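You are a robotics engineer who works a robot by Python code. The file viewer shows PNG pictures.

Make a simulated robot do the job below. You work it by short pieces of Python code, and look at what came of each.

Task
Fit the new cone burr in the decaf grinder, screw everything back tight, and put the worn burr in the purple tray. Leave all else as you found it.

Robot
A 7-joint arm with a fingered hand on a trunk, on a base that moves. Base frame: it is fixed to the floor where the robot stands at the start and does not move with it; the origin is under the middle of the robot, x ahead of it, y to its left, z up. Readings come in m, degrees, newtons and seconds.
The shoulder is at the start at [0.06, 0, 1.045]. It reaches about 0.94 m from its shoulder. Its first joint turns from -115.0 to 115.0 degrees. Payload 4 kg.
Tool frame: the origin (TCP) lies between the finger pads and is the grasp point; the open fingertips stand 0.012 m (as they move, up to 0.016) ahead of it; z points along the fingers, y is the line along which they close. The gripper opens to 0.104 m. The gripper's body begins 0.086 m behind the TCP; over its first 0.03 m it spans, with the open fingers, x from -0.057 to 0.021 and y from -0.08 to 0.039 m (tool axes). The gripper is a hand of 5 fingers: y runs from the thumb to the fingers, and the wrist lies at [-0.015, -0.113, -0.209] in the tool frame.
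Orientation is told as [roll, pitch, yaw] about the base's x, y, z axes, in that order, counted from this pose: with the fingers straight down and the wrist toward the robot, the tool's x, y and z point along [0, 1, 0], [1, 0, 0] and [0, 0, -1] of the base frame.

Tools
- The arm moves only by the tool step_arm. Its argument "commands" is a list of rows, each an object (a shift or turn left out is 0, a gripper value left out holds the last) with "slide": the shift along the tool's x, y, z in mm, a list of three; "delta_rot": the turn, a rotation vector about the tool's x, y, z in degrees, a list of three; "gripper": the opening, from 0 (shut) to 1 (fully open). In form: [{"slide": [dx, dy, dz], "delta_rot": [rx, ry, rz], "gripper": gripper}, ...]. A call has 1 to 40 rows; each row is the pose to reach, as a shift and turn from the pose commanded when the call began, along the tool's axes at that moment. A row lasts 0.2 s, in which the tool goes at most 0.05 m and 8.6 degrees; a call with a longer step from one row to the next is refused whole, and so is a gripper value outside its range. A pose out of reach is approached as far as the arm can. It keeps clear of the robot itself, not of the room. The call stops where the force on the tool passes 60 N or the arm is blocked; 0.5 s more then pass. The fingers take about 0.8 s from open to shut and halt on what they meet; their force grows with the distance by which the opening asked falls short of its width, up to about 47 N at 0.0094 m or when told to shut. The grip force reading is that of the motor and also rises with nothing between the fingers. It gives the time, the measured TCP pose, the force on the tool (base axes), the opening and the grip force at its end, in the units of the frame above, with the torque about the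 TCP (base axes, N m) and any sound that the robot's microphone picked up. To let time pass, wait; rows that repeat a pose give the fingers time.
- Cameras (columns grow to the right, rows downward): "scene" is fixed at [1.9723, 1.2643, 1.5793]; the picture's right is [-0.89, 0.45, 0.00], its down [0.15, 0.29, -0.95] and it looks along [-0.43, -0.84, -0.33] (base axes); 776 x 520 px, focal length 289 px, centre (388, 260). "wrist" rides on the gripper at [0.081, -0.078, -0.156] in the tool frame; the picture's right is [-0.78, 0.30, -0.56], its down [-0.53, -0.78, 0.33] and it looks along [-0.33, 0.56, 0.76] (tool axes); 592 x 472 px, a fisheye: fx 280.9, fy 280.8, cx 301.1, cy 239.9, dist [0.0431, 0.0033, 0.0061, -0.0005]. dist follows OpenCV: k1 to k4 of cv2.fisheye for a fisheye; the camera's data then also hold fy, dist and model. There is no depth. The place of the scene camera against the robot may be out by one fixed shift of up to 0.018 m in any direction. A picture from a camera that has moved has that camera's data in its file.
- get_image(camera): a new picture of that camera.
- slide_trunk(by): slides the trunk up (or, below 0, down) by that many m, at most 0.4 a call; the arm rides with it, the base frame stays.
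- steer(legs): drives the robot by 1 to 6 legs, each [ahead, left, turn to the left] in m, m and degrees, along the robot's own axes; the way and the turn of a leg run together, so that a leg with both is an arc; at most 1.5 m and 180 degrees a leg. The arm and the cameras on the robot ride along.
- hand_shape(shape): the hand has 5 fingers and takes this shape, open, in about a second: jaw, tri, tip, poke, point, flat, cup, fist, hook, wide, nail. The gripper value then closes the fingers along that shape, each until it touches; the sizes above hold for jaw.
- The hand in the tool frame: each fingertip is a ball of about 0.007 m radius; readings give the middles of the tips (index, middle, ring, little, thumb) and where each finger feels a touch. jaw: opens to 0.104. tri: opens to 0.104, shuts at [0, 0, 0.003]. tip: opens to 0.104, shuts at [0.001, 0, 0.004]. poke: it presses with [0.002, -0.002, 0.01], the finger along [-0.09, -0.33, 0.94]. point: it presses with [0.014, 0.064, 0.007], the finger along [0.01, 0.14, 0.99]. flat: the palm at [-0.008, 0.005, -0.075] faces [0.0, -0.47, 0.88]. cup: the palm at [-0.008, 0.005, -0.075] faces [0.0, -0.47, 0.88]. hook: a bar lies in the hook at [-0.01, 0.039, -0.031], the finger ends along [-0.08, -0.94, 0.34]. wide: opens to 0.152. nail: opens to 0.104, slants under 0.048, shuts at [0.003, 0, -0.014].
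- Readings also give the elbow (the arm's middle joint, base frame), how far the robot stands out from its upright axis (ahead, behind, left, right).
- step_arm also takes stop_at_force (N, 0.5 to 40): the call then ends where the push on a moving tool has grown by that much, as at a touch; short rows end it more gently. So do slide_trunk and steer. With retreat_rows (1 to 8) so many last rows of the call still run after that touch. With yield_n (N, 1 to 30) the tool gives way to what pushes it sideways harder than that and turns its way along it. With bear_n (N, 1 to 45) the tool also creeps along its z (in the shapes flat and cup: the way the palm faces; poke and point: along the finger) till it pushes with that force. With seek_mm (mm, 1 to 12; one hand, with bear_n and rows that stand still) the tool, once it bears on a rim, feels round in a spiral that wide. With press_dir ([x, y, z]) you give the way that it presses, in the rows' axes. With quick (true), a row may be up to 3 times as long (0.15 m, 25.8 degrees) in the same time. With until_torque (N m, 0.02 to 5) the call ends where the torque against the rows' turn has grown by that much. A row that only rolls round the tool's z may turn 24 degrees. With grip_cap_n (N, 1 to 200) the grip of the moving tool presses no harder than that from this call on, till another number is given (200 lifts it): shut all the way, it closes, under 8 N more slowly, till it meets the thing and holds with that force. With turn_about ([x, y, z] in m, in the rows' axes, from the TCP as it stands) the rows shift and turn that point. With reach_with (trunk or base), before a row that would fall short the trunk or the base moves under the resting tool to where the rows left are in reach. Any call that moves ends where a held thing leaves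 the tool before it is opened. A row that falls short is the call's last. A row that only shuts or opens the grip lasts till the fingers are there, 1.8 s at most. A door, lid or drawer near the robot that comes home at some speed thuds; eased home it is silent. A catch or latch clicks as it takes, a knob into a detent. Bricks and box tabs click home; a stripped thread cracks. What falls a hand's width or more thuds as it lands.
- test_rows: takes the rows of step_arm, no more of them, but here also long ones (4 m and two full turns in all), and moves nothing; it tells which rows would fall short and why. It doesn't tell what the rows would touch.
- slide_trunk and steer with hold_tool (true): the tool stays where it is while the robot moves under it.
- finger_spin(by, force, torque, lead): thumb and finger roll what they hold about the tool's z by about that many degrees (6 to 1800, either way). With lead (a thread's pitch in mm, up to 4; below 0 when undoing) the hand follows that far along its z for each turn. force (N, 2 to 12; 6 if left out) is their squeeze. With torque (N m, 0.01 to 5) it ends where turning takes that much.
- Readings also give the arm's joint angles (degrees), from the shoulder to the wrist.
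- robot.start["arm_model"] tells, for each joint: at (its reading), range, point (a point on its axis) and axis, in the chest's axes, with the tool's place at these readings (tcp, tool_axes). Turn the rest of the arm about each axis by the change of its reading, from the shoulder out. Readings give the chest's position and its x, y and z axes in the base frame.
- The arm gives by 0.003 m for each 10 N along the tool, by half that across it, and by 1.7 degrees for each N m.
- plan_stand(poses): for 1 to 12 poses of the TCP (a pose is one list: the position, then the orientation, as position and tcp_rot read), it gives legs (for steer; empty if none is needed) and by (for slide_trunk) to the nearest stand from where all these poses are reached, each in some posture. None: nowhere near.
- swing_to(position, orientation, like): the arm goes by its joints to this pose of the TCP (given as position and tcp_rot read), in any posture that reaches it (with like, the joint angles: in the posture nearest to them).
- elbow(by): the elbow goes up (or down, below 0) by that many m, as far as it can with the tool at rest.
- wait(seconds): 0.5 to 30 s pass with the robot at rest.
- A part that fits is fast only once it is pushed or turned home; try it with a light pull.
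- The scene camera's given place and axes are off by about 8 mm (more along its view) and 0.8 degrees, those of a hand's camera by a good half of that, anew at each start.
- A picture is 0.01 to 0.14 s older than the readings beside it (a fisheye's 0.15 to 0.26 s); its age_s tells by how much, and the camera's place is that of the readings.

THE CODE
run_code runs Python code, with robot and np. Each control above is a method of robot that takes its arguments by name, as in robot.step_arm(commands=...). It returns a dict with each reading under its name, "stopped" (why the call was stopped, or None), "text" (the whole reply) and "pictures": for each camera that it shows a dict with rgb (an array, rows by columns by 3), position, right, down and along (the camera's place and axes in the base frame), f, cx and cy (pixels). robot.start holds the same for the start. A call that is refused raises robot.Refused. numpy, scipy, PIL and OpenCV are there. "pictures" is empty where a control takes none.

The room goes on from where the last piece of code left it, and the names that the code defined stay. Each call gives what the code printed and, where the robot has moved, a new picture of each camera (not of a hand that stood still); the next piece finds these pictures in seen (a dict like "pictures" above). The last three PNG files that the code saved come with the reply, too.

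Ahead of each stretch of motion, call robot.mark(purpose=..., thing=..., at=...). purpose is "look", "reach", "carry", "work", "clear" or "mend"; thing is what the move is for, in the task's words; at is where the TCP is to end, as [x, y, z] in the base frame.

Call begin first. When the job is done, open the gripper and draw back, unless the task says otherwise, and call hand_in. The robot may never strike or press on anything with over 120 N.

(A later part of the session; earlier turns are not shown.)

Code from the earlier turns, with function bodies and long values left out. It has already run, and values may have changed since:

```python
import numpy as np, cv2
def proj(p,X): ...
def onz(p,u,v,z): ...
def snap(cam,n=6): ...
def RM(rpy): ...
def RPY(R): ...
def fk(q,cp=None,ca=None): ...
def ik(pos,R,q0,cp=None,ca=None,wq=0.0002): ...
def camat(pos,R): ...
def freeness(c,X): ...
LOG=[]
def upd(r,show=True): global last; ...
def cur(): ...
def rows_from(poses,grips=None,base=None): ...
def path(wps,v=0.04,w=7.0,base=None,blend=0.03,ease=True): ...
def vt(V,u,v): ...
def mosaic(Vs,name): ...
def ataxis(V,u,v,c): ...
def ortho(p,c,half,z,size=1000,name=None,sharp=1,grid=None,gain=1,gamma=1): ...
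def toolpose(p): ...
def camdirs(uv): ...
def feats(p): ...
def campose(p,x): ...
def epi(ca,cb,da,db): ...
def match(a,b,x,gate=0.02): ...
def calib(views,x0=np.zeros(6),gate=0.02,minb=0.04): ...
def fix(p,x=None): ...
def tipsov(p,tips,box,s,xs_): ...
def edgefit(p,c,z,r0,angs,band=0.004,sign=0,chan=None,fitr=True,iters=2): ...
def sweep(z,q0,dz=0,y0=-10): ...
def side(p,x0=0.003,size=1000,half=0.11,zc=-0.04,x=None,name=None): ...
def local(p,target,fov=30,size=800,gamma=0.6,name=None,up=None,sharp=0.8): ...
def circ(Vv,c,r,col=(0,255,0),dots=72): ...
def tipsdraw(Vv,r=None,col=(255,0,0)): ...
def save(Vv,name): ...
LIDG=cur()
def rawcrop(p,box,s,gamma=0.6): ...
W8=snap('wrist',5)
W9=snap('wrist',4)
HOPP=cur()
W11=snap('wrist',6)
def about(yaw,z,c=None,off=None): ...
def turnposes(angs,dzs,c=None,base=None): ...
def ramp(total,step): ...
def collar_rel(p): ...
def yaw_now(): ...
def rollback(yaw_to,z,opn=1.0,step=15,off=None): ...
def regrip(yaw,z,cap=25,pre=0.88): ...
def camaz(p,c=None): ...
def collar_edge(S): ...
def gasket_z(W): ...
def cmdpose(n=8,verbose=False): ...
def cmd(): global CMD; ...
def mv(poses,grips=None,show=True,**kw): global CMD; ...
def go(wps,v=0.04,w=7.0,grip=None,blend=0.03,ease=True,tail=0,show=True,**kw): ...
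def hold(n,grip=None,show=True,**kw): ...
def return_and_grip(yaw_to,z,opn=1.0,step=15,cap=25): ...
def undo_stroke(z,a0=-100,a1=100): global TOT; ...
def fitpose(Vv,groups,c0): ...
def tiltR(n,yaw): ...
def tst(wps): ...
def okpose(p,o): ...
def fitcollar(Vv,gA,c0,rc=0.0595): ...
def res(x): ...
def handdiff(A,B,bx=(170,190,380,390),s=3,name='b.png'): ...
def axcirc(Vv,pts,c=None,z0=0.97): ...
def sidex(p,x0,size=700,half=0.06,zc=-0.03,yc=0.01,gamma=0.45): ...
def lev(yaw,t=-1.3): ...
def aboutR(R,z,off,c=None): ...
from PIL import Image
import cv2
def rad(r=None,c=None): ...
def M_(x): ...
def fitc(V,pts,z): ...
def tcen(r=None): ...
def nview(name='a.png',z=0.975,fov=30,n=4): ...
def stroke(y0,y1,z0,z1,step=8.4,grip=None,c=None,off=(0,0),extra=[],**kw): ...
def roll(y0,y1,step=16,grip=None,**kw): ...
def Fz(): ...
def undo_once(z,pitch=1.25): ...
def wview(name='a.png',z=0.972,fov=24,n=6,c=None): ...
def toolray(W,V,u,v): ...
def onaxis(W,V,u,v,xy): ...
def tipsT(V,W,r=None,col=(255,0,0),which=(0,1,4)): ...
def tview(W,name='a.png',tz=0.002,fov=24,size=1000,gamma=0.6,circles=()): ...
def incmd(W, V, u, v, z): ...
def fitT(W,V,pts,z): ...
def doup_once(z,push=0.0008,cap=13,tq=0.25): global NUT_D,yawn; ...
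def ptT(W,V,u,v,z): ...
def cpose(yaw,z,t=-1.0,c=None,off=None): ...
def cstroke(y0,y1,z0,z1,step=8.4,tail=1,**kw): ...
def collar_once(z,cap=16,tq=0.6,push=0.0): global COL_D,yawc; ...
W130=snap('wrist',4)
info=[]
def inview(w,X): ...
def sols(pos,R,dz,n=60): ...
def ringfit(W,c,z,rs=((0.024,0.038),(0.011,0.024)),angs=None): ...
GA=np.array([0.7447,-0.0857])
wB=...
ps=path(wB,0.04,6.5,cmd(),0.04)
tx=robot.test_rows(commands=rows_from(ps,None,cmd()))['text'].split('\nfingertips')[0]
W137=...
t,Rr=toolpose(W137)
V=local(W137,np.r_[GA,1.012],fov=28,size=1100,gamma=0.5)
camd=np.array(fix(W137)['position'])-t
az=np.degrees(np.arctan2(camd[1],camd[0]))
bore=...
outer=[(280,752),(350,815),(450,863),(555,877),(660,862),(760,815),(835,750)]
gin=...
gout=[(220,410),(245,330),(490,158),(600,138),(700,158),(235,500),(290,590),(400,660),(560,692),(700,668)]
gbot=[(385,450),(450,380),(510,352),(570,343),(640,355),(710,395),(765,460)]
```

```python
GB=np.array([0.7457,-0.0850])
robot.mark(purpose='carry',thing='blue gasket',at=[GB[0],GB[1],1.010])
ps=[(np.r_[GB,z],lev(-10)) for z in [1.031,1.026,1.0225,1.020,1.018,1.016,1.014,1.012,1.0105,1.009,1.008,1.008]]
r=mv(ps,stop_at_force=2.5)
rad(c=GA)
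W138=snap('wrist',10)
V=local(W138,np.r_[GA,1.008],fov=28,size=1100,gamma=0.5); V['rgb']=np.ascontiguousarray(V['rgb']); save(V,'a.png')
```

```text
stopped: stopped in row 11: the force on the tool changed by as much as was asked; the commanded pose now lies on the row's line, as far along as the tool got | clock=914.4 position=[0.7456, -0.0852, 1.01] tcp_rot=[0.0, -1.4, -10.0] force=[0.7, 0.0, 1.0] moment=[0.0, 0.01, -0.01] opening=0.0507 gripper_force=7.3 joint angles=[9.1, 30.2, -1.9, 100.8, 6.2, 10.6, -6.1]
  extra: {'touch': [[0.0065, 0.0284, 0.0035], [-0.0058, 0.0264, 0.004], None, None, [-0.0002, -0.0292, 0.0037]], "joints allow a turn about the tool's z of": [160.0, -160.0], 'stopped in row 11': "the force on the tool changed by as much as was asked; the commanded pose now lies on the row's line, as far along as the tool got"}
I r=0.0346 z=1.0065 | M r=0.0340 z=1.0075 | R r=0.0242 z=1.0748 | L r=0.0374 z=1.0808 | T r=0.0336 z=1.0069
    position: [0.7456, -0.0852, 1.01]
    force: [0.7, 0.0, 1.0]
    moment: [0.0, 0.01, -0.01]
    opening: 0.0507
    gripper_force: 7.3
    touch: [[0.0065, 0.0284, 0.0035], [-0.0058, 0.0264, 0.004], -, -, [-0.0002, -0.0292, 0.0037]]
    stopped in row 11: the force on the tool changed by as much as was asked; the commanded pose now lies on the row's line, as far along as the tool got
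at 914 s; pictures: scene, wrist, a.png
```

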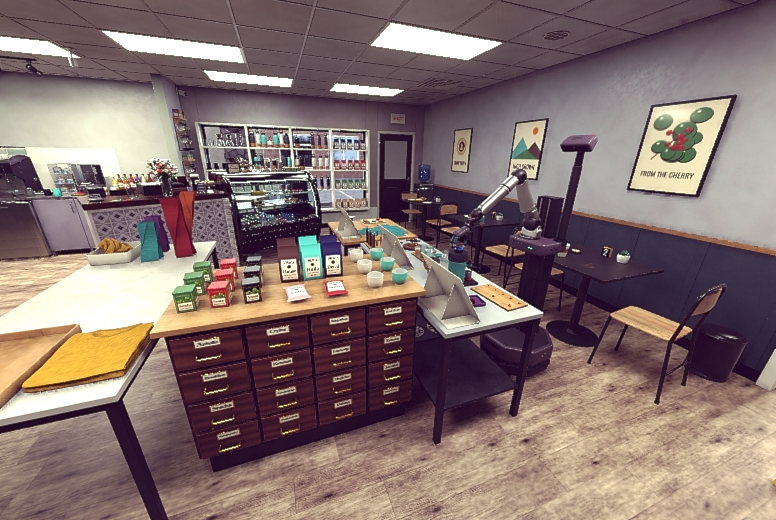

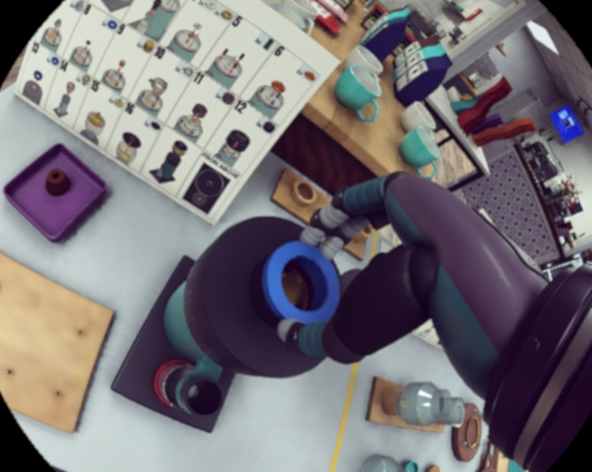

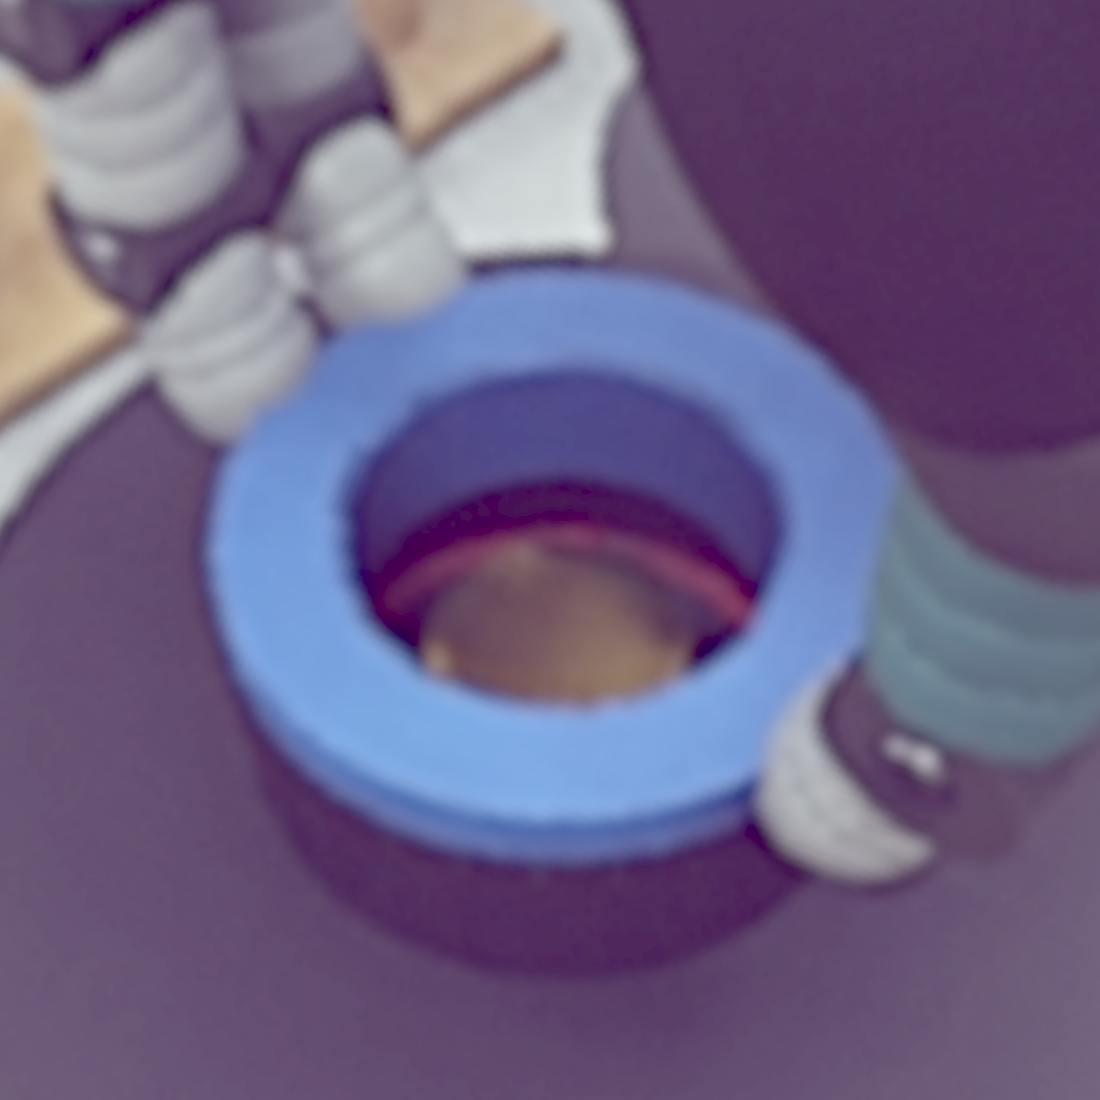

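```python
robot.mark(purpose='clear',thing='blue gasket',at=[GB[0],GB[1],1.045])
p,_=cmd()
ps=[(p,lev(-10))]*2+[(p+[0,0,d],lev(-10)) for d in (0.005,0.018,0.03,0.035,0.035)]
r=mv(ps,[0.62]*7)
W139=snap('wrist',12)
V=local(W139,np.r_[GA,1.004],fov=26,size=800,gamma=0.45)
ims=[V['rgb']]
G_old=np.array([0.7423,-0.078])
for k in ('W7','W11','W12'):
    ims.append(local(globals()[k],np.r_[G_old,1.004],fov=26,size=800,gamma=0.45)['rgb'])
Image.fromarray(np.vstack([np.hstack(ims[:2]),np.hstack(ims[2:])])).save('a.png')
for k,_,_ in info[:18]: print(k,np.round(globals()[k]['position'],3))
```

```text
stopped: None | clock=916.7 position=[0.7462, -0.0848, 1.0466] tcp_rot=[0.0, -1.4, -10.0] force=[-0.1, -0.1, -0.4] moment=[-0.01, -0.02, 0.0] opening=0.0633 gripper_force=0.0 joint angles=[8.0, 26.4, -3.2, 99.3, 5.7, 15.8, -5.2]
  extra: {"joints allow a turn about the tool's z of": [150.0, -150.0]}
W0 [0.143 0.424 1.105]
W1 [0.275 0.424 1.204]
W2 [0.739 0.222 1.062]
W3 [0.726 0.034 1.395]
W4 [0.669 0.007 1.354]
W5 [0.665 0.005 1.286]
W6 [0.665 0.007 1.282]
W7 [0.664 0.007 1.312]
W7b [0.664 0.007 1.312]
W8 [ 0.777 -0.155  1.214]
W9 [ 0.719 -0.208  1.046]
W10 [ 0.719 -0.209  1.045]
W11 [0.75  0.04  1.231]
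W12 [0.796 0.029 1.129]
W13 [0.794 0.03  1.124]
W14 [0.75  0.04  1.125]
W15 [ 0.659 -0.156  1.128]
W16 [ 0.675 -0.162  1.132]
at 917 s; pictures: scene, wrist, a.png
```

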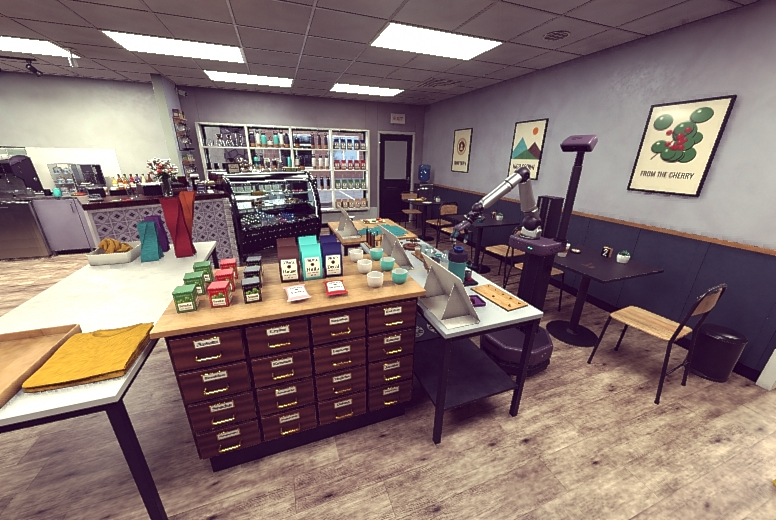

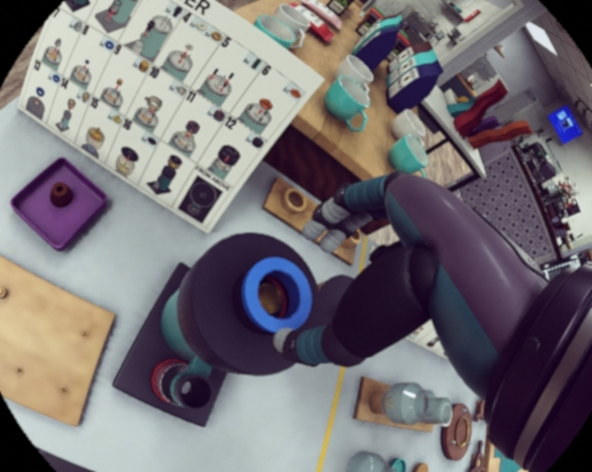

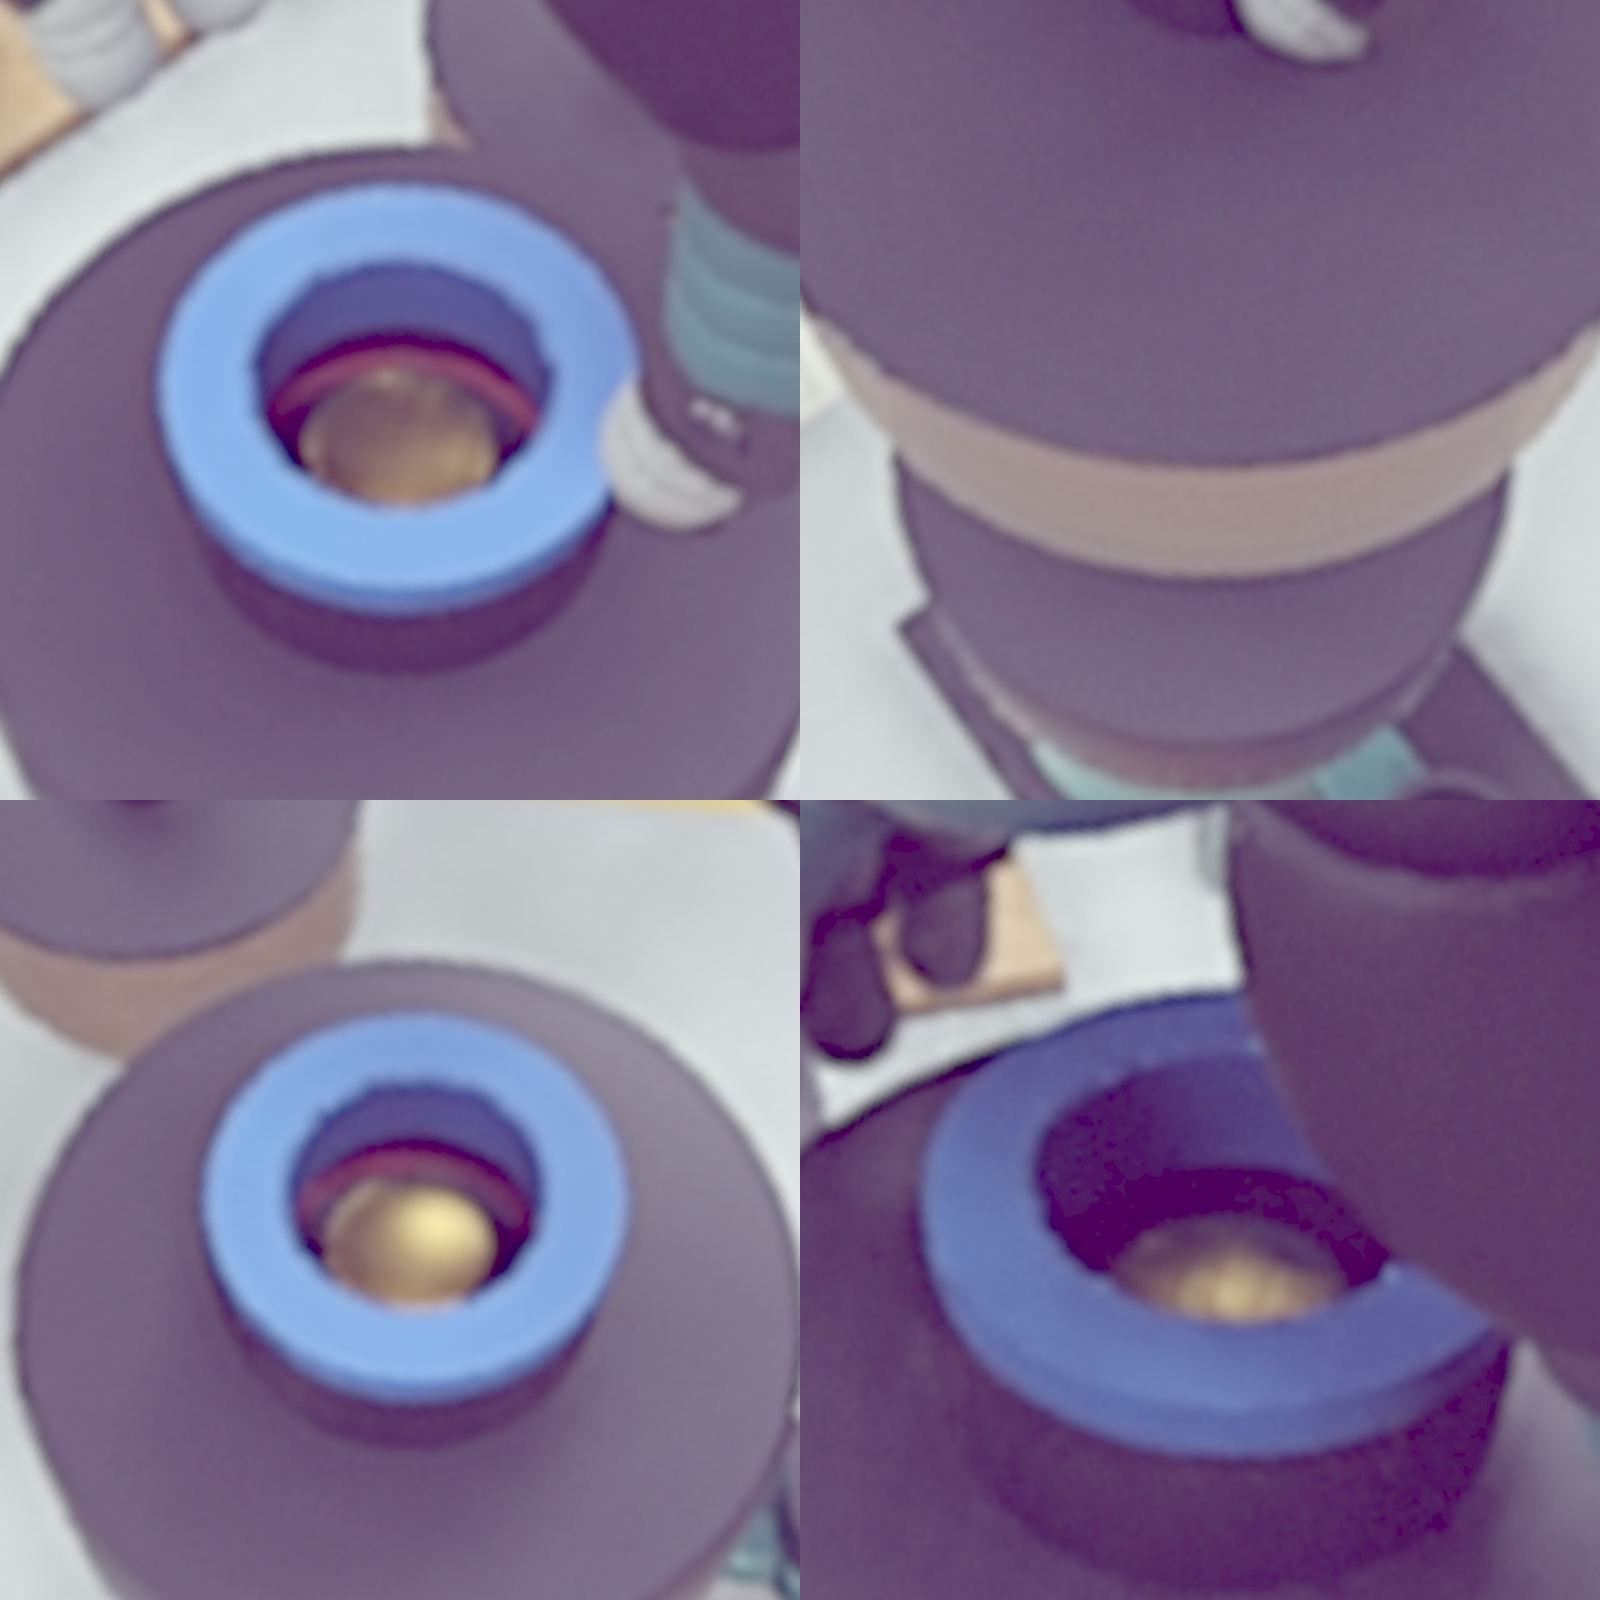

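```python
def prof(W,c0):
    cam=np.array(fix(W)['position']); az=np.degrees(np.arctan2(*(cam[:2]-c0)[::-1]))
    o=ringfit(W,c0,1.010,angs=az+np.r_[-150:-20:5,125:210:5]); c=np.array(o[1][:2]); print(o)
    u=(cam[:2]-c)/np.linalg.norm(cam[:2]-c); q=fix(W); src=q.get('fl',q['rgb'].astype(np.float32))
    zs=np.arange(1.016,0.980,-0.0005); acc=0
    for a in np.radians(np.arange(-25,26,5)):
        uu=np.array([np.cos(a)*u[0]-np.sin(a)*u[1],np.sin(a)*u[0]+np.cos(a)*u[1]])
        X=np.stack([np.r_[c+0.0293*uu,z] for z in zs]); m=proj(q,X[None]).astype(np.float32)
        acc=acc+cv2.remap(src,m[...,0],m[...,1],cv2.INTER_CUBIC)[0]
    return zs,acc/11
import matplotlib; matplotlib.use('Agg'); import matplotlib.pyplot as plt
plt.figure(figsize=(11,6))
for k,c0 in (('W139',GA),('W138',GA),('W11',G_old),('W12',G_old)):
    zs,a=prof(globals()[k],c0); plt.plot(zs,np.log(a[:,2]),label=k)
plt.legend(); plt.grid(); plt.savefig('a.png')
```

```text
Traceback (most recent call last):
  File "code208", line 11, in <module>
    import matplotlib; matplotlib.use('Agg'); import matplotlib.pyplot as plt
    ^^^^^^^^^^^^^^^^^
ModuleNotFoundError: No module named 'matplotlib'
at 917 s; pictures: none, as the robot has not moved
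```

```python
res={}
for k,c0 in (('W139',GA),('W138',GA),('W11',G_old),('W12',G_old)):
    zs,a=prof(globals()[k],c0); res[k]=a[:,2]
for i in range(0,len(zs),2): print('%.3f'%zs[i],[int(res[k][i]) for k in res])
```

```text
[[0.7443, -0.0856, 0.0298, 0.29], [0.7445, -0.0855, 0.0182, 0.21]]
[[0.7435, -0.0871, 0.0301, 0.5], [0.7443, -0.0873, 0.0186, 0.22]]
[[0.7401, -0.0763, 0.0296, 0.21], [0.7397, -0.0763, 0.0183, 0.26]]
[[0.7415, -0.0746, 0.0286, 2.83], [0.7425, -0.0753, 0.0168, 0.28]]
1.016 [212, 200, 207, 109]
1.015 [211, 200, 204, 111]
1.014 [208, 198, 200, 112]
1.013 [200, 191, 191, 112]
1.012 [188, 174, 180, 109]
1.011 [169, 149, 166, 104]
1.010 [151, 128, 151, 99]
1.009 [135, 118, 137, 97]
1.008 [121, 113, 124, 94]
1.007 [111, 106, 112, 87]
1.006 [98, 92, 100, 74]
1.005 [84, 73, 88, 57]
1.004 [69, 54, 74, 43]
1.003 [55, 43, 63, 37]
1.002 [46, 38, 53, 35]
1.001 [41, 36, 46, 35]
1.000 [38, 36, 42, 34]
0.999 [37, 36, 39, 34]
0.998 [37, 36, 38, 34]
0.997 [36, 36, 37, 34]
0.996 [36, 36, 37, 34]
0.995 [36, 35, 37, 34]
0.994 [36, 35, 37, 33]
0.993 [36, 35, 36, 33]
0.992 [36, 35, 36, 33]
0.991 [35, 35, 36, 33]
0.990 [35, 35, 36, 32]
0.989 [36, 35, 37, 32]
0.988 [36, 35, 37, 32]
0.987 [38, 36, 38, 33]
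0.986 [39, 37, 40, 33]
0.985 [42, 40, 41, 35]
0.984 [44, 42, 43, 36]
0.983 [45, 43, 44, 37]
0.982 [46, 43, 45, 38]
0.981 [47, 44, 46, 38]
0.980 [47, 44, 46, 38]
at 917 s; pictures: none, as the robot has not moved
```

```python
print(HOPP,LIDG)
for i,l in enumerate(LOG[:32]): print(i,l['clock'],l['position'],l['tcp_rot'],l['force'],l['opening'],l['gripper_force'],l.get('touch'))
H=np.array([0.809,-0.276])
V=local(W130,np.r_[H,0.87],fov=28,size=1000,gamma=0.5,name='a.png')
V9=local(W9,np.r_[H,0.88],fov=40,size=1000,gamma=0.5,name='b.png')
V11=local(W11,np.r_[H,0.87],fov=24,size=1000,gamma=0.5,name='c.png')
```

```text
(array([ 0.809, -0.276,  0.892]), array([[-0.1668,  0.986 , -0.0009],
       [ 0.986 ,  0.1668,  0.0052],
       [ 0.0052,  0.    , -1.    ]])) (array([ 0.742 , -0.0751,  1.1265]), array([[-0.0017,  1.    ,  0.0017],
       [ 1.    ,  0.0017, -0.0017],
       [-0.0017,  0.0017, -1.    ]]))
0 1.7 [0.352, 0.3432, 0.951] [0.0, 0.1, 0.1] [0.6, 0.3, 0.4] 0.1036 0.0 None
1 3.6 [0.3509, 0.3423, 1.0497] [0.0, 0.0, 0.2] [-0.3, -0.8, -0.8] 0.1036 0.0 None
2 7.5 [0.8808, 0.0978, 1.021] [-35.2, -24.8, 15.0] [0.6, 0.6, 0.1] 0.1036 0.0 None
3 10.7 [0.743, -0.0744, 1.2386] [0.3, 0.1, -35.1] [-0.5, 0.6, 0.2] 0.1036 0.0 None
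4 11.6 [0.7434, -0.0754, 1.2391] [0.3, 0.1, -35.1] [-0.3, -0.3, 0.1] 0.1509 0.0 None
5 12.5 [0.7433, -0.0753, 1.2391] [0.3, 0.1, -35.1] [-0.4, -0.2, 0.8] 0.096 0.0 None
6 16.9 [0.7466, -0.0753, 1.1988] [-0.1, 0.0, 0.1] [0.4, 0.3, 0.9] 0.0965 0.1 None
7 22.7 [0.7425, -0.0759, 1.1305] [-0.1, -0.1, 0.1] [0.2, 0.5, 0.4] 0.044 0.1 None
8 24.8 [0.742, -0.0751, 1.1265] [-0.1, -0.1, 0.1] [0.8, 0.1, 0.1] 0.016 6.7 [[0.0059, 0.0084, 0.0044], [-0.0061, 0.0085, 0.004], None, None, [-0.0004, -0.0112, 0.0031]]
9 26.5 [0.7412, -0.0756, 1.1572] [0.0, 0.1, -0.3] [-0.3, -0.8, -2.5] 0.0148 9.8 [[0.0055, 0.009, 0.004], [-0.0057, 0.0094, 0.0033], None, None, [-0.0002, -0.0113, 0.0025]]
10 30.9 [0.8228, -0.2577, 1.0587] [0.1, 0.1, -19.7] [0.2, 0.0, -1.8] 0.0148 9.9 [[0.006, 0.0089, 0.0041], [-0.006, 0.0097, 0.0044], None, None, [-0.0012, -0.0111, 0.0033]]
11 33.5 [0.8069, -0.2775, 0.8999] [0.2, 0.1, 9.7] [0.0, -0.5, -2.0] 0.0149 9.9 [[0.0052, 0.0088, 0.003], [-0.0063, 0.0085, 0.0037], None, None, [0.0001, -0.0106, 0.0023]]
12 35.2 [0.8089, -0.2757, 0.8921] [0.3, 0.1, 9.6] [-0.5, 0.3, -2.2] 0.0156 10.2 [[0.0059, 0.0093, 0.0043], [-0.007, 0.0086, 0.0036], None, None, [-0.0003, -0.0115, 0.0024]]
13 36.5 [0.809, -0.276, 0.892] [0.3, 0.0, 9.6] [1.0, -0.5, -1.2] 0.0156 9.7 [[0.0059, 0.0084, 0.0036], [-0.0065, 0.0085, 0.0041], None, None, [-0.0006, -0.0116, 0.0028]]
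14 38.2 [0.8092, -0.2767, 0.8899] [0.3, 0.0, 9.6] [-0.5, 0.0, -0.6] 0.0343 0.0 None
15 41.6 [0.7399, -0.0739, 1.0772] [0.1, -0.5, -49.9] [0.9, 0.2, -0.4] 0.0948 0.1 None
16 42.6 [0.7393, -0.0723, 1.077] [0.2, -0.4, -49.8] [0.5, 0.6, 0.7] 0.151 0.0 None
17 45.2 [0.7483, -0.0764, 0.9819] [-0.2, -0.2, -69.9] [0.0, 0.8, -0.8] 0.1511 0.0 None
18 46.4 [0.7469, -0.073, 0.9734] [-0.2, 0.3, -70.0] [-0.3, 0.6, 0.2] 0.1405 0.1 None
19 48.4 [0.7445, -0.0733, 0.9696] [0.3, -0.3, -69.8] [-0.6, -2.3, 2.1] 0.1197 25.3 [[0.0061, 0.0632, -0.0082], [-0.0091, 0.0635, -0.0025], [-0.0256, 0.059, -0.0036], None, [0.0, -0.0592, -0.0089]]
20 50.9 [0.7447, -0.0713, 0.9706] [0.2, -0.3, -46.5] [-3.2, -1.5, 5.1] 0.1167 25.2 [[0.0056, 0.062, -0.0077], [-0.0085, 0.0643, -0.0015], [-0.0266, 0.0586, -0.004], None, [-0.0019, -0.0586, -0.0083]]
21 55.9 [0.7386, -0.0784, 0.9734] [0.3, -0.4, 89.7] [6.9, -1.8, 1.1] 0.1171 24.8 [[0.0058, 0.0619, -0.0065], [-0.0101, 0.0646, -0.002], [-0.0271, 0.0594, -0.0038], None, [0.0001, -0.0589, -0.0073]]
22 57.1 [0.7388, -0.0784, 0.9736] [0.3, -0.3, 90.0] [5.9, -0.8, -1.8] 0.1168 24.9 [[0.0049, 0.0617, -0.0058], [-0.0098, 0.0644, -0.002], [-0.0269, 0.0586, -0.0036], None, [0.0, -0.0593, -0.0069]]
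23 62.8 [0.7375, -0.0755, 0.9736] [-0.6, 0.4, -99.9] [1.0, -0.1, 0.3] 0.1521 0.1 None
24 65.0 [0.744, -0.077, 0.9731] [0.3, -0.2, -100.0] [-2.7, -3.5, 6.4] 0.1127 24.5 [[0.0054, 0.0599, -0.0069], [-0.0111, 0.0589, 0.0007], [-0.0252, 0.0552, -0.001], None, [0.0003, -0.0617, -0.0069]]
25 70.8 [0.7402, -0.0738, 0.9768] [0.7, -0.3, 99.8] [3.2, 0.9, -0.4] 0.11 25.1 [[0.0046, 0.0583, -0.0035], [-0.0113, 0.0566, 0.0032], [-0.0254, 0.0543, 0.0], None, [-0.0002, -0.0636, -0.0043]]
26 72.2 [0.7397, -0.0735, 0.9772] [0.7, 0.2, 100.1] [1.1, 2.6, -0.3] 0.1081 25.3 [[0.0055, 0.0574, -0.0045], [-0.0114, 0.0557, 0.0035], [-0.0249, 0.0532, 0.0006], None, [-0.0008, -0.0652, -0.004]]
27 77.0 [0.7411, -0.076, 0.9729] [-0.4, 0.4, -100.3] [0.7, -0.3, 0.2] 0.1511 0.0 None
28 79.1 [0.7452, -0.0745, 0.972] [0.1, 0.3, -99.6] [-0.2, 0.2, 3.2] 0.1174 24.8 [[0.0062, 0.0615, -0.0085], [-0.0113, 0.0618, 0.0003], [-0.0255, 0.058, -0.0037], None, [0.0011, -0.0602, -0.0074]]
29 84.9 [0.741, -0.0787, 0.9759] [-0.3, 0.4, 99.9] [4.1, 1.5, 5.0] 0.1129 24.7 [[0.0046, 0.062, -0.006], [-0.0107, 0.0621, 0.0009], [-0.0257, 0.0582, -0.0028], None, [-0.0011, -0.06, -0.0049]]
30 86.3 [0.7405, -0.0784, 0.9769] [0.0, 0.6, 100.0] [3.7, 2.4, -1.8] 0.1126 24.9 [[0.0046, 0.0616, -0.006], [-0.0108, 0.0618, 0.0], [-0.0265, 0.0583, -0.0032], None, [-0.0021, -0.0603, -0.005]]
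31 87.6 [0.7406, -0.0781, 0.9772] [0.0, 0.6, 100.2] [3.1, 3.6, -1.3] 0.112 25.0 [[0.0048, 0.0608, -0.0044], [-0.0115, 0.0615, 0.0023], [-0.0265, 0.0578, -0.0032], None, [-0.0012, -0.0596, -0.004]]
at 917 s; pictures: a.png, b.png, c.png
```

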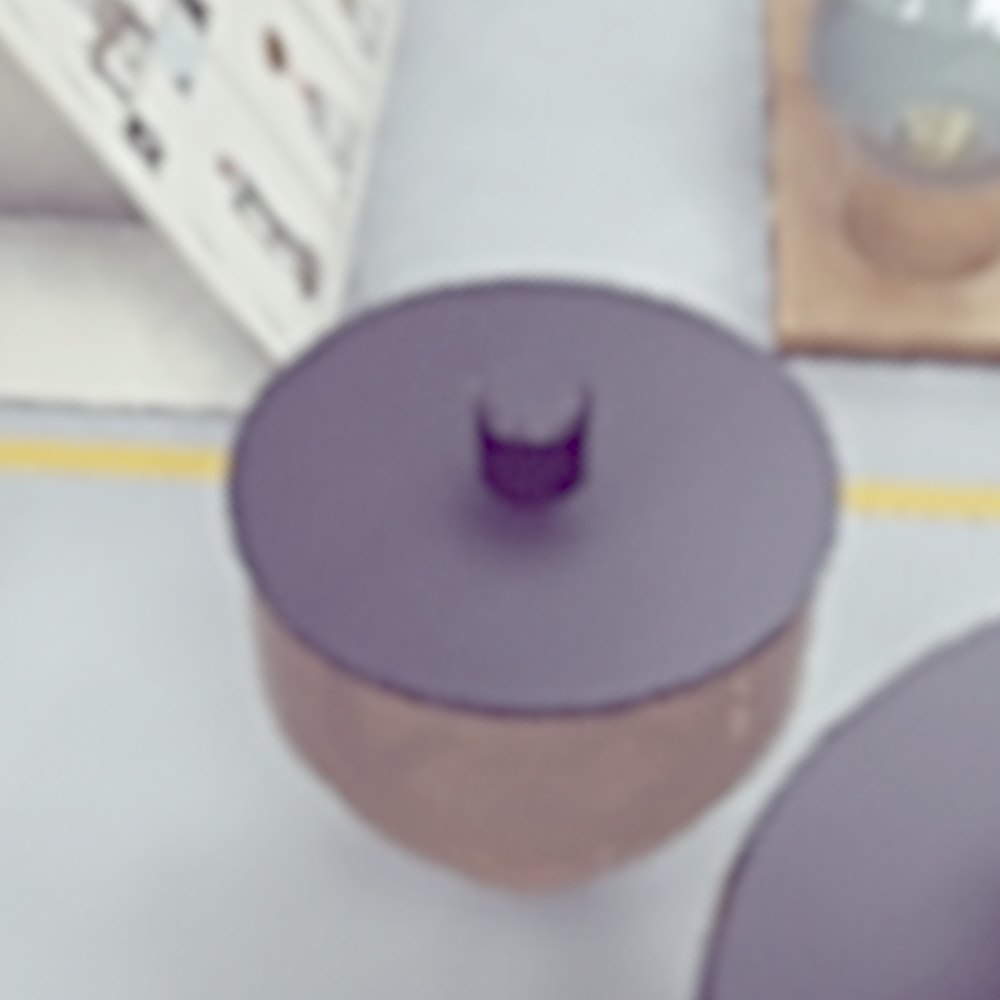

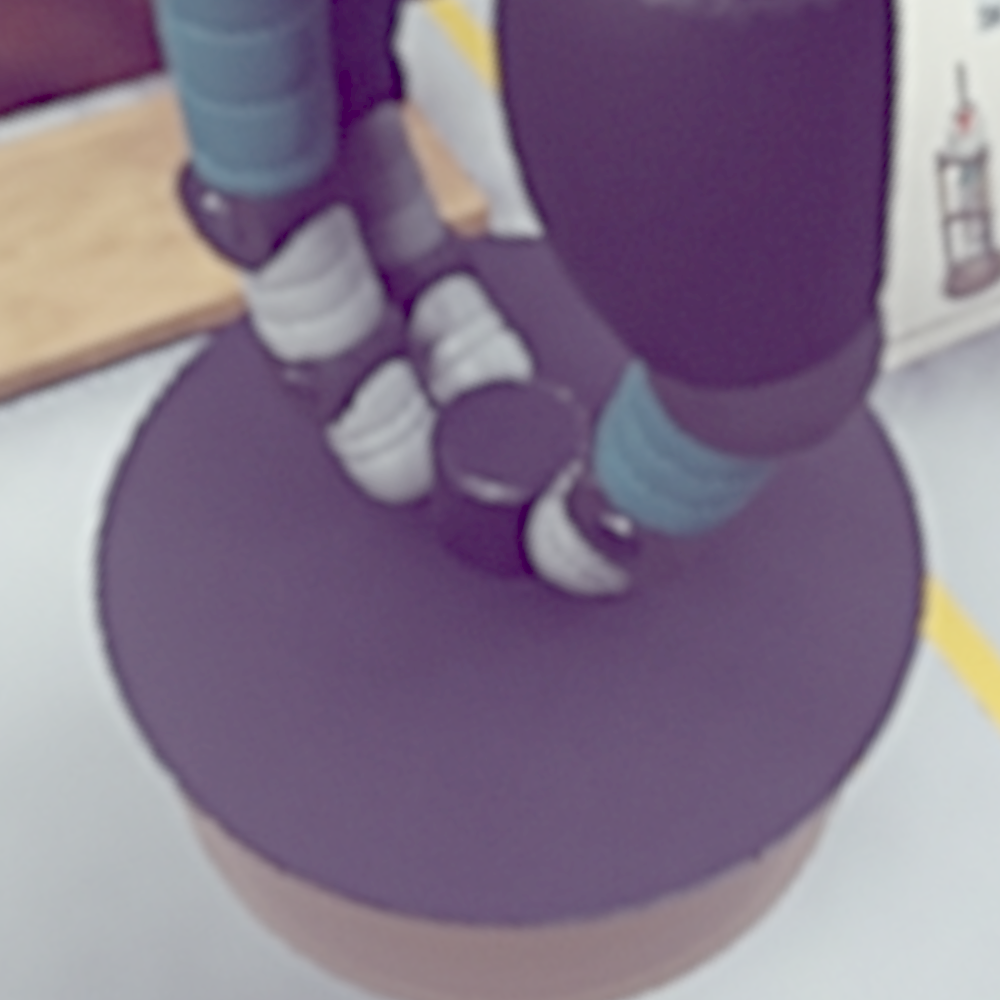

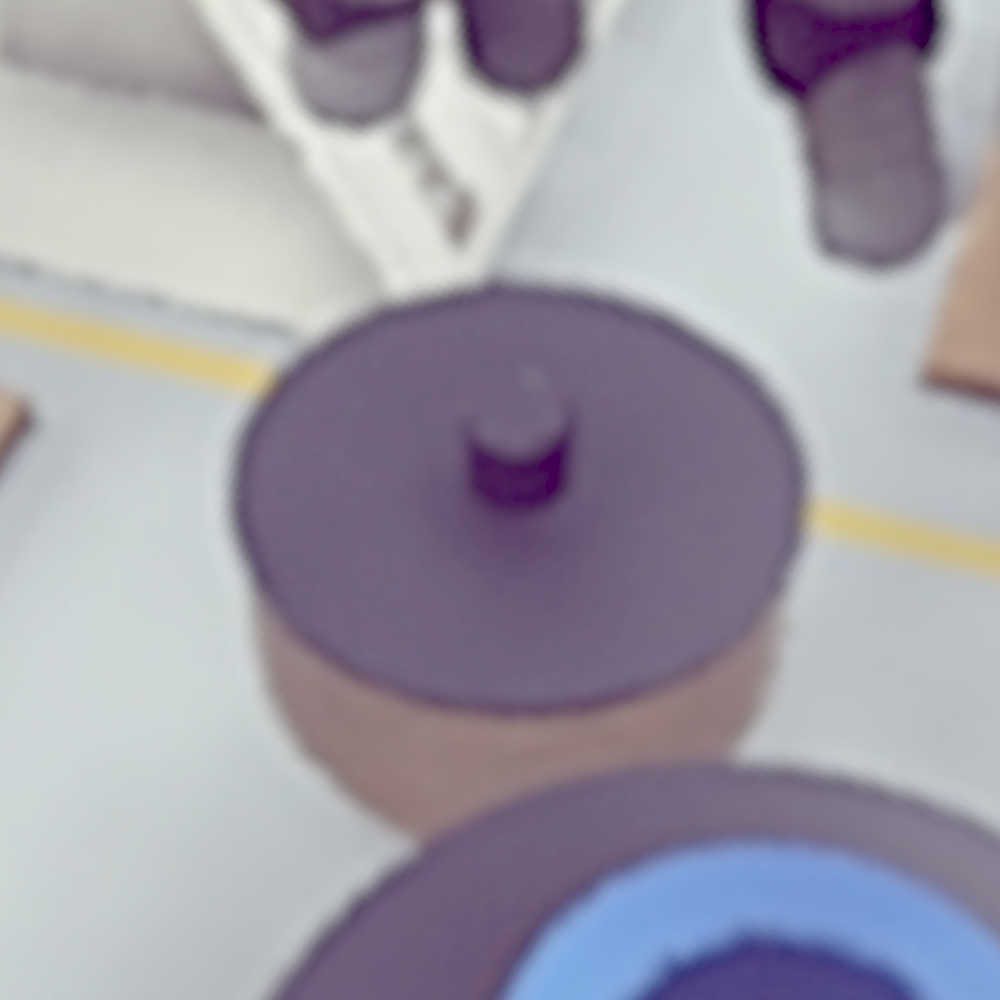

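```python
robot.mark(purpose='reach',thing='hopper with lid',at=[0.807,-0.276,0.912])
wC=[((0.79,-0.215,1.04),lev(3,-0.6)),((0.807,-0.276,0.97),lev(10,-0.3)),((0.807,-0.276,0.912),lev(10,-0.3))]
r=go(wC,v=0.035,grip=0.42,blend=0.03,tail=2)
W140=snap('wrist',10)
V=tview(W140,None,tz=0.025,fov=44,gamma=0.5); save(V,'a.png'); V140=V
```

```text
stopped: None | clock=919.8 position=[0.8066, -0.2774, 0.9106] tcp_rot=[0.2, -0.2, 10.0] force=[0.1, -0.3, 0.6] moment=[0.0, 0.01, -0.02] opening=0.0445 gripper_force=0.1 joint angles=[45.1, 62.4, 25.3, 64.9, 9.3, 28.9, -55.0]
  extra: {'mean force': [0.18, -0.12, -0.01], "joints allow a turn about the tool's z of": [140.0, -50.0]}
at 920 s; pictures: scene, wrist, a.png
```

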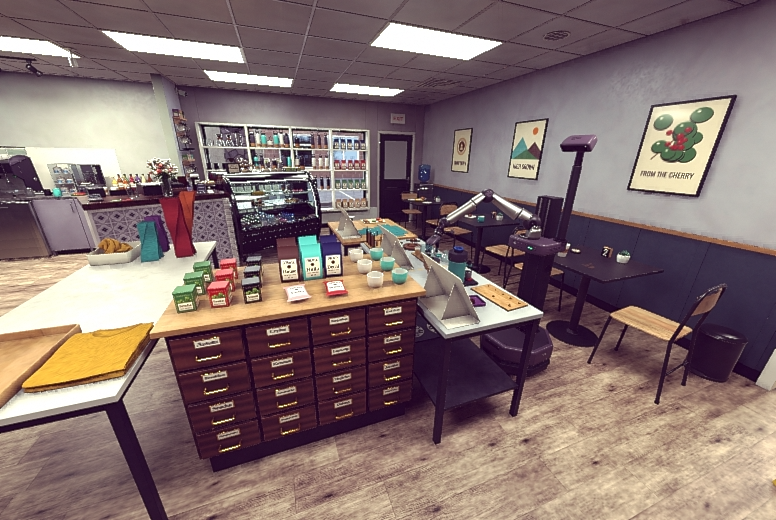

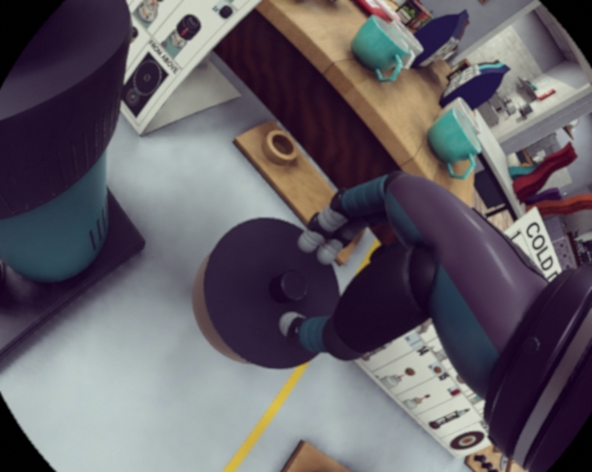

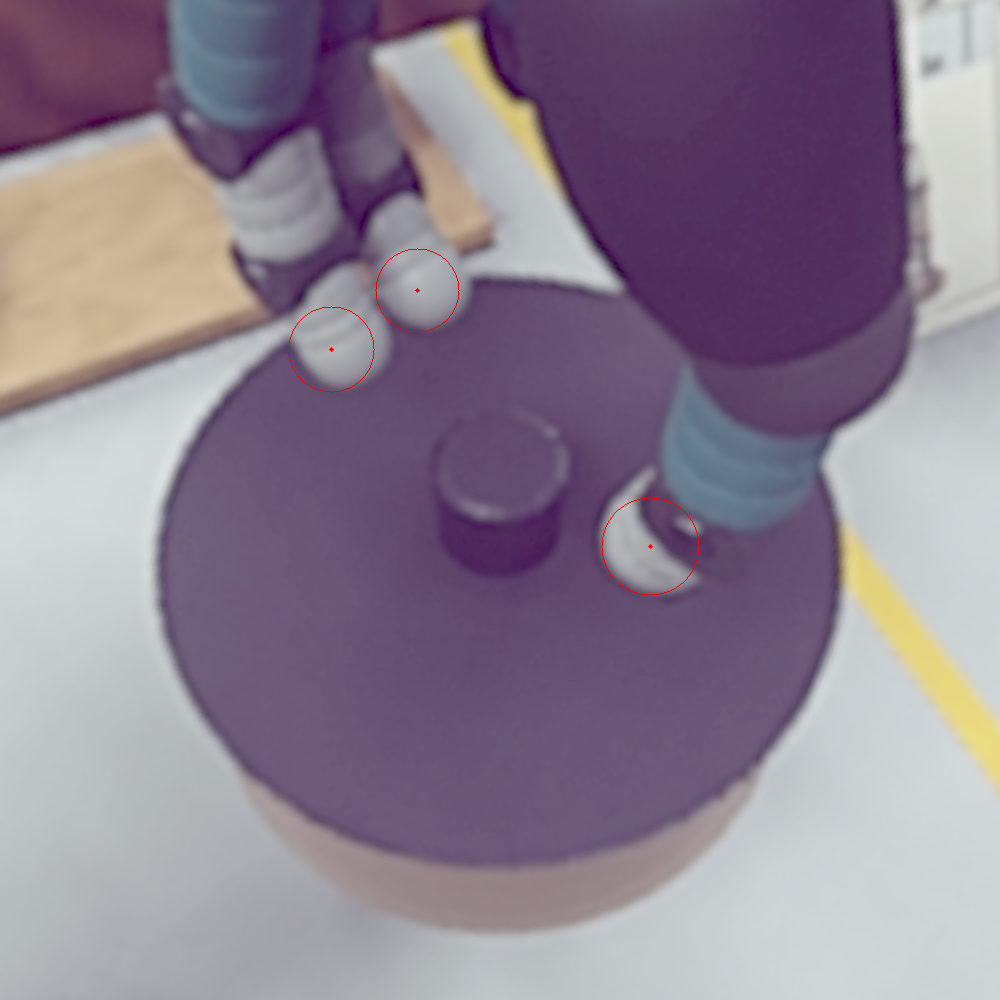

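```python
lid_now=[(160,570),(185,450),(260,355),(510,280),(600,290),(838,550),(825,660),(750,780),(620,850),(500,866),(360,840),(240,765),(180,665)]
lid_old=[(99,570),(125,455),(205,340),(500,236),(922,560),(905,670),(830,795),(680,895),(510,927),(330,895),(185,785),(120,675)]
knob_now=[(433,465),(455,425),(503,408),(552,428),(569,465),(550,503),(502,519),(455,503)]
knob_old=[(434,440),(458,398),(515,381),(565,397),(586,440),(560,480),(500,498),(455,482)]
print(toolpose(W9)[0],toolpose(W140)[0],cmd()[0])
for z in (0.016,0.018,0.020): print('old lid',z,fitT(W9,V9,lid_old,z))
for z in (0.036,0.038,0.040,0.042): print('now lid',z,fitT(W140,V140,lid_now,z))
for z in (-0.004,-0.002,0.0): print('old knob',z,fitT(W9,V9,knob_old,z))
for z in (0.016,0.018,0.020): print('now knob',z,fitT(W140,V140,knob_now,z))
```

```text
[ 0.8091 -0.2749  0.8906] [ 0.8063 -0.2764  0.9113] [ 0.807 -0.276  0.912]
old lid 0.016 [-0.0025 -0.0009  0.0589]
old lid 0.018 [-0.0035  0.0001  0.0596]
old lid 0.02 [-0.0046  0.0011  0.0604]
now lid 0.036 [-0.0012  0.0012  0.0591]
now lid 0.038 [-0.0021  0.0022  0.0598]
now lid 0.04 [-0.003   0.0031  0.0605]
now lid 0.042 [-0.0038  0.004   0.0611]
old knob -0.004 [-0.0017 -0.0015  0.01  ]
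old knob -0.002 [-0.0029 -0.0004  0.0101]
old knob 0.0 [-0.004   0.0008  0.0103]
now knob 0.016 [-0.001   0.0008  0.0108]
now knob 0.018 [-0.002   0.0018  0.011 ]
now knob 0.02 [-0.003   0.0028  0.0111]
at 920 s; pictures: none, as the robot has not moved
```

```python
PH=np.array([0.8086,-0.2746,0.8912]); RH=lev(10,-0.3)
robot.mark(purpose='reach',thing='hopper with lid',at=PH.tolist())
r=go([(PH+[0,0,0.008],RH),(PH,RH)],v=0.008,grip=0.30,blend=0.003,tail=1,show=False,stop_at_force=3)
print(r['stopped'],r['position'],r['opening'])
if not r['stopped']:
    r=hold(3,0.0,grip_cap_n=7,show=False)
    r=hold(2,0.0,grip_cap_n=11)
    print(r['fingertips'])
W141=snap('wrist',8)
V141=local(W141,np.r_[H,0.88],fov=40,size=1000,gamma=0.5,name='a.png')
```

```text
None [0.8078, -0.2722, 0.8909] 0.0316
stopped: None | clock=923.7 position=[0.8079, -0.2725, 0.8911] tcp_rot=[0.2, -0.2, 10.0] force=[0.1, 0.2, 0.0] moment=[0.0, 0.01, 0.01] opening=0.0141 gripper_force=7.9 joint angles=[44.7, 64.9, 25.5, 64.2, 9.1, 27.3, -55.7]
  extra: {'mean force': [0.37, 0.06, -0.09], 'touch': [[0.0051, 0.0076, 0.0036], [-0.0076, 0.0085, 0.0043], None, None, [-0.0007, -0.0126, 0.0025]], "joints allow a turn about the tool's z of": [130.0, -50.0]}
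[[0.0078, 0.0099, 0.0021], [-0.0088, 0.0139, 0.0043], [-0.0253, -0.0056, -0.0645], [-0.0367, -0.0054, -0.0697], [0.0006, -0.0161, 0.0024]]
at 924 s; pictures: scene, wrist, a.png
```

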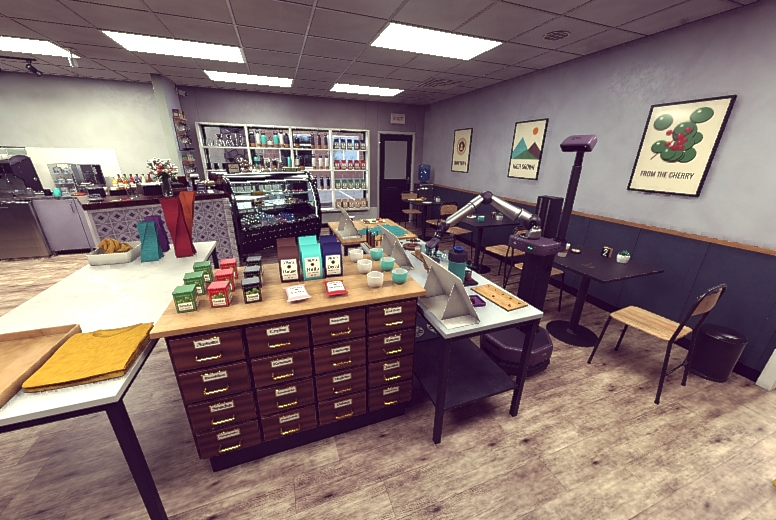

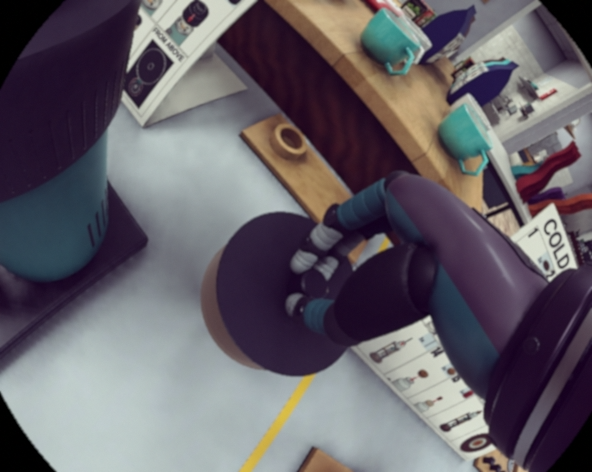

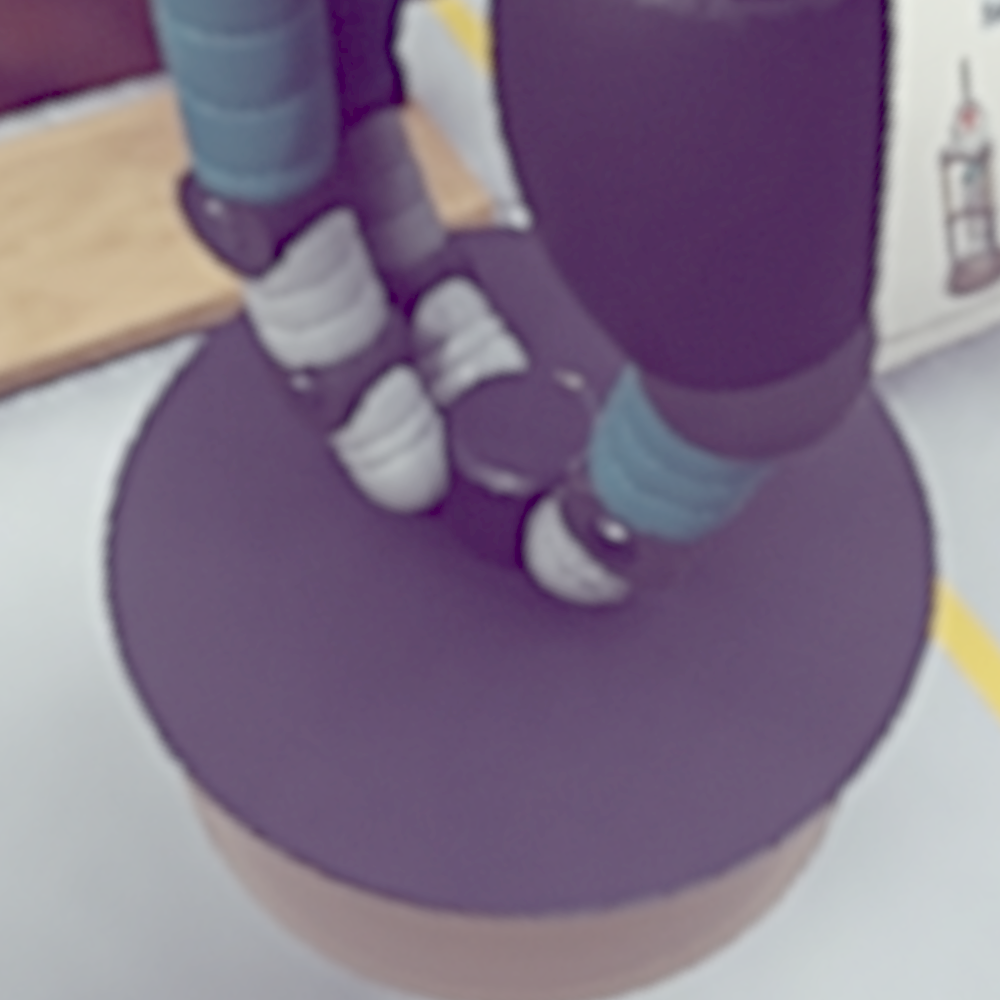

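```python
robot.mark(purpose='carry',thing='hopper with lid',at=[0.7447,-0.0857,1.16])
r=go([(PH+[0,0,0.012],RH)],v=0.005,grip=0.0,tail=2)
print(r['fingertips'])
W142=snap('wrist',8)
a=tview(W142,None,tz=0.02,fov=50,size=800,gamma=0.5)['rgb']; b=tview(W8,None,tz=0.02,fov=50,size=800,gamma=0.5)['rgb']
Image.fromarray(np.hstack([a,b])).save('a.png')
```

```text
stopped: None | clock=925.2 position=[0.8081, -0.2748, 0.9037] tcp_rot=[0.2, -0.2, 9.9] force=[-0.2, 0.0, -2.1] moment=[-0.03, 0.02, 0.02] opening=0.0126 gripper_force=11.1 joint angles=[44.7, 63.5, 25.3, 64.3, 9.1, 28.4, -55.1]
  extra: {'mean force': [0.03, -0.09, -1.99], 'touch': [[0.005, 0.0064, 0.0041], [-0.0069, 0.0104, 0.0051], None, None, [-0.0013, -0.0115, 0.0028]], "joints allow a turn about the tool's z of": [130.0, -50.0]}
[[0.0081, 0.01, 0.0042], [-0.0088, 0.0139, 0.0043], [-0.0245, -0.004, -0.0656], [-0.0369, -0.0048, -0.0715], [0.0, -0.0163, 0.0034]]
at 925 s; pictures: scene, wrist, a.png
```

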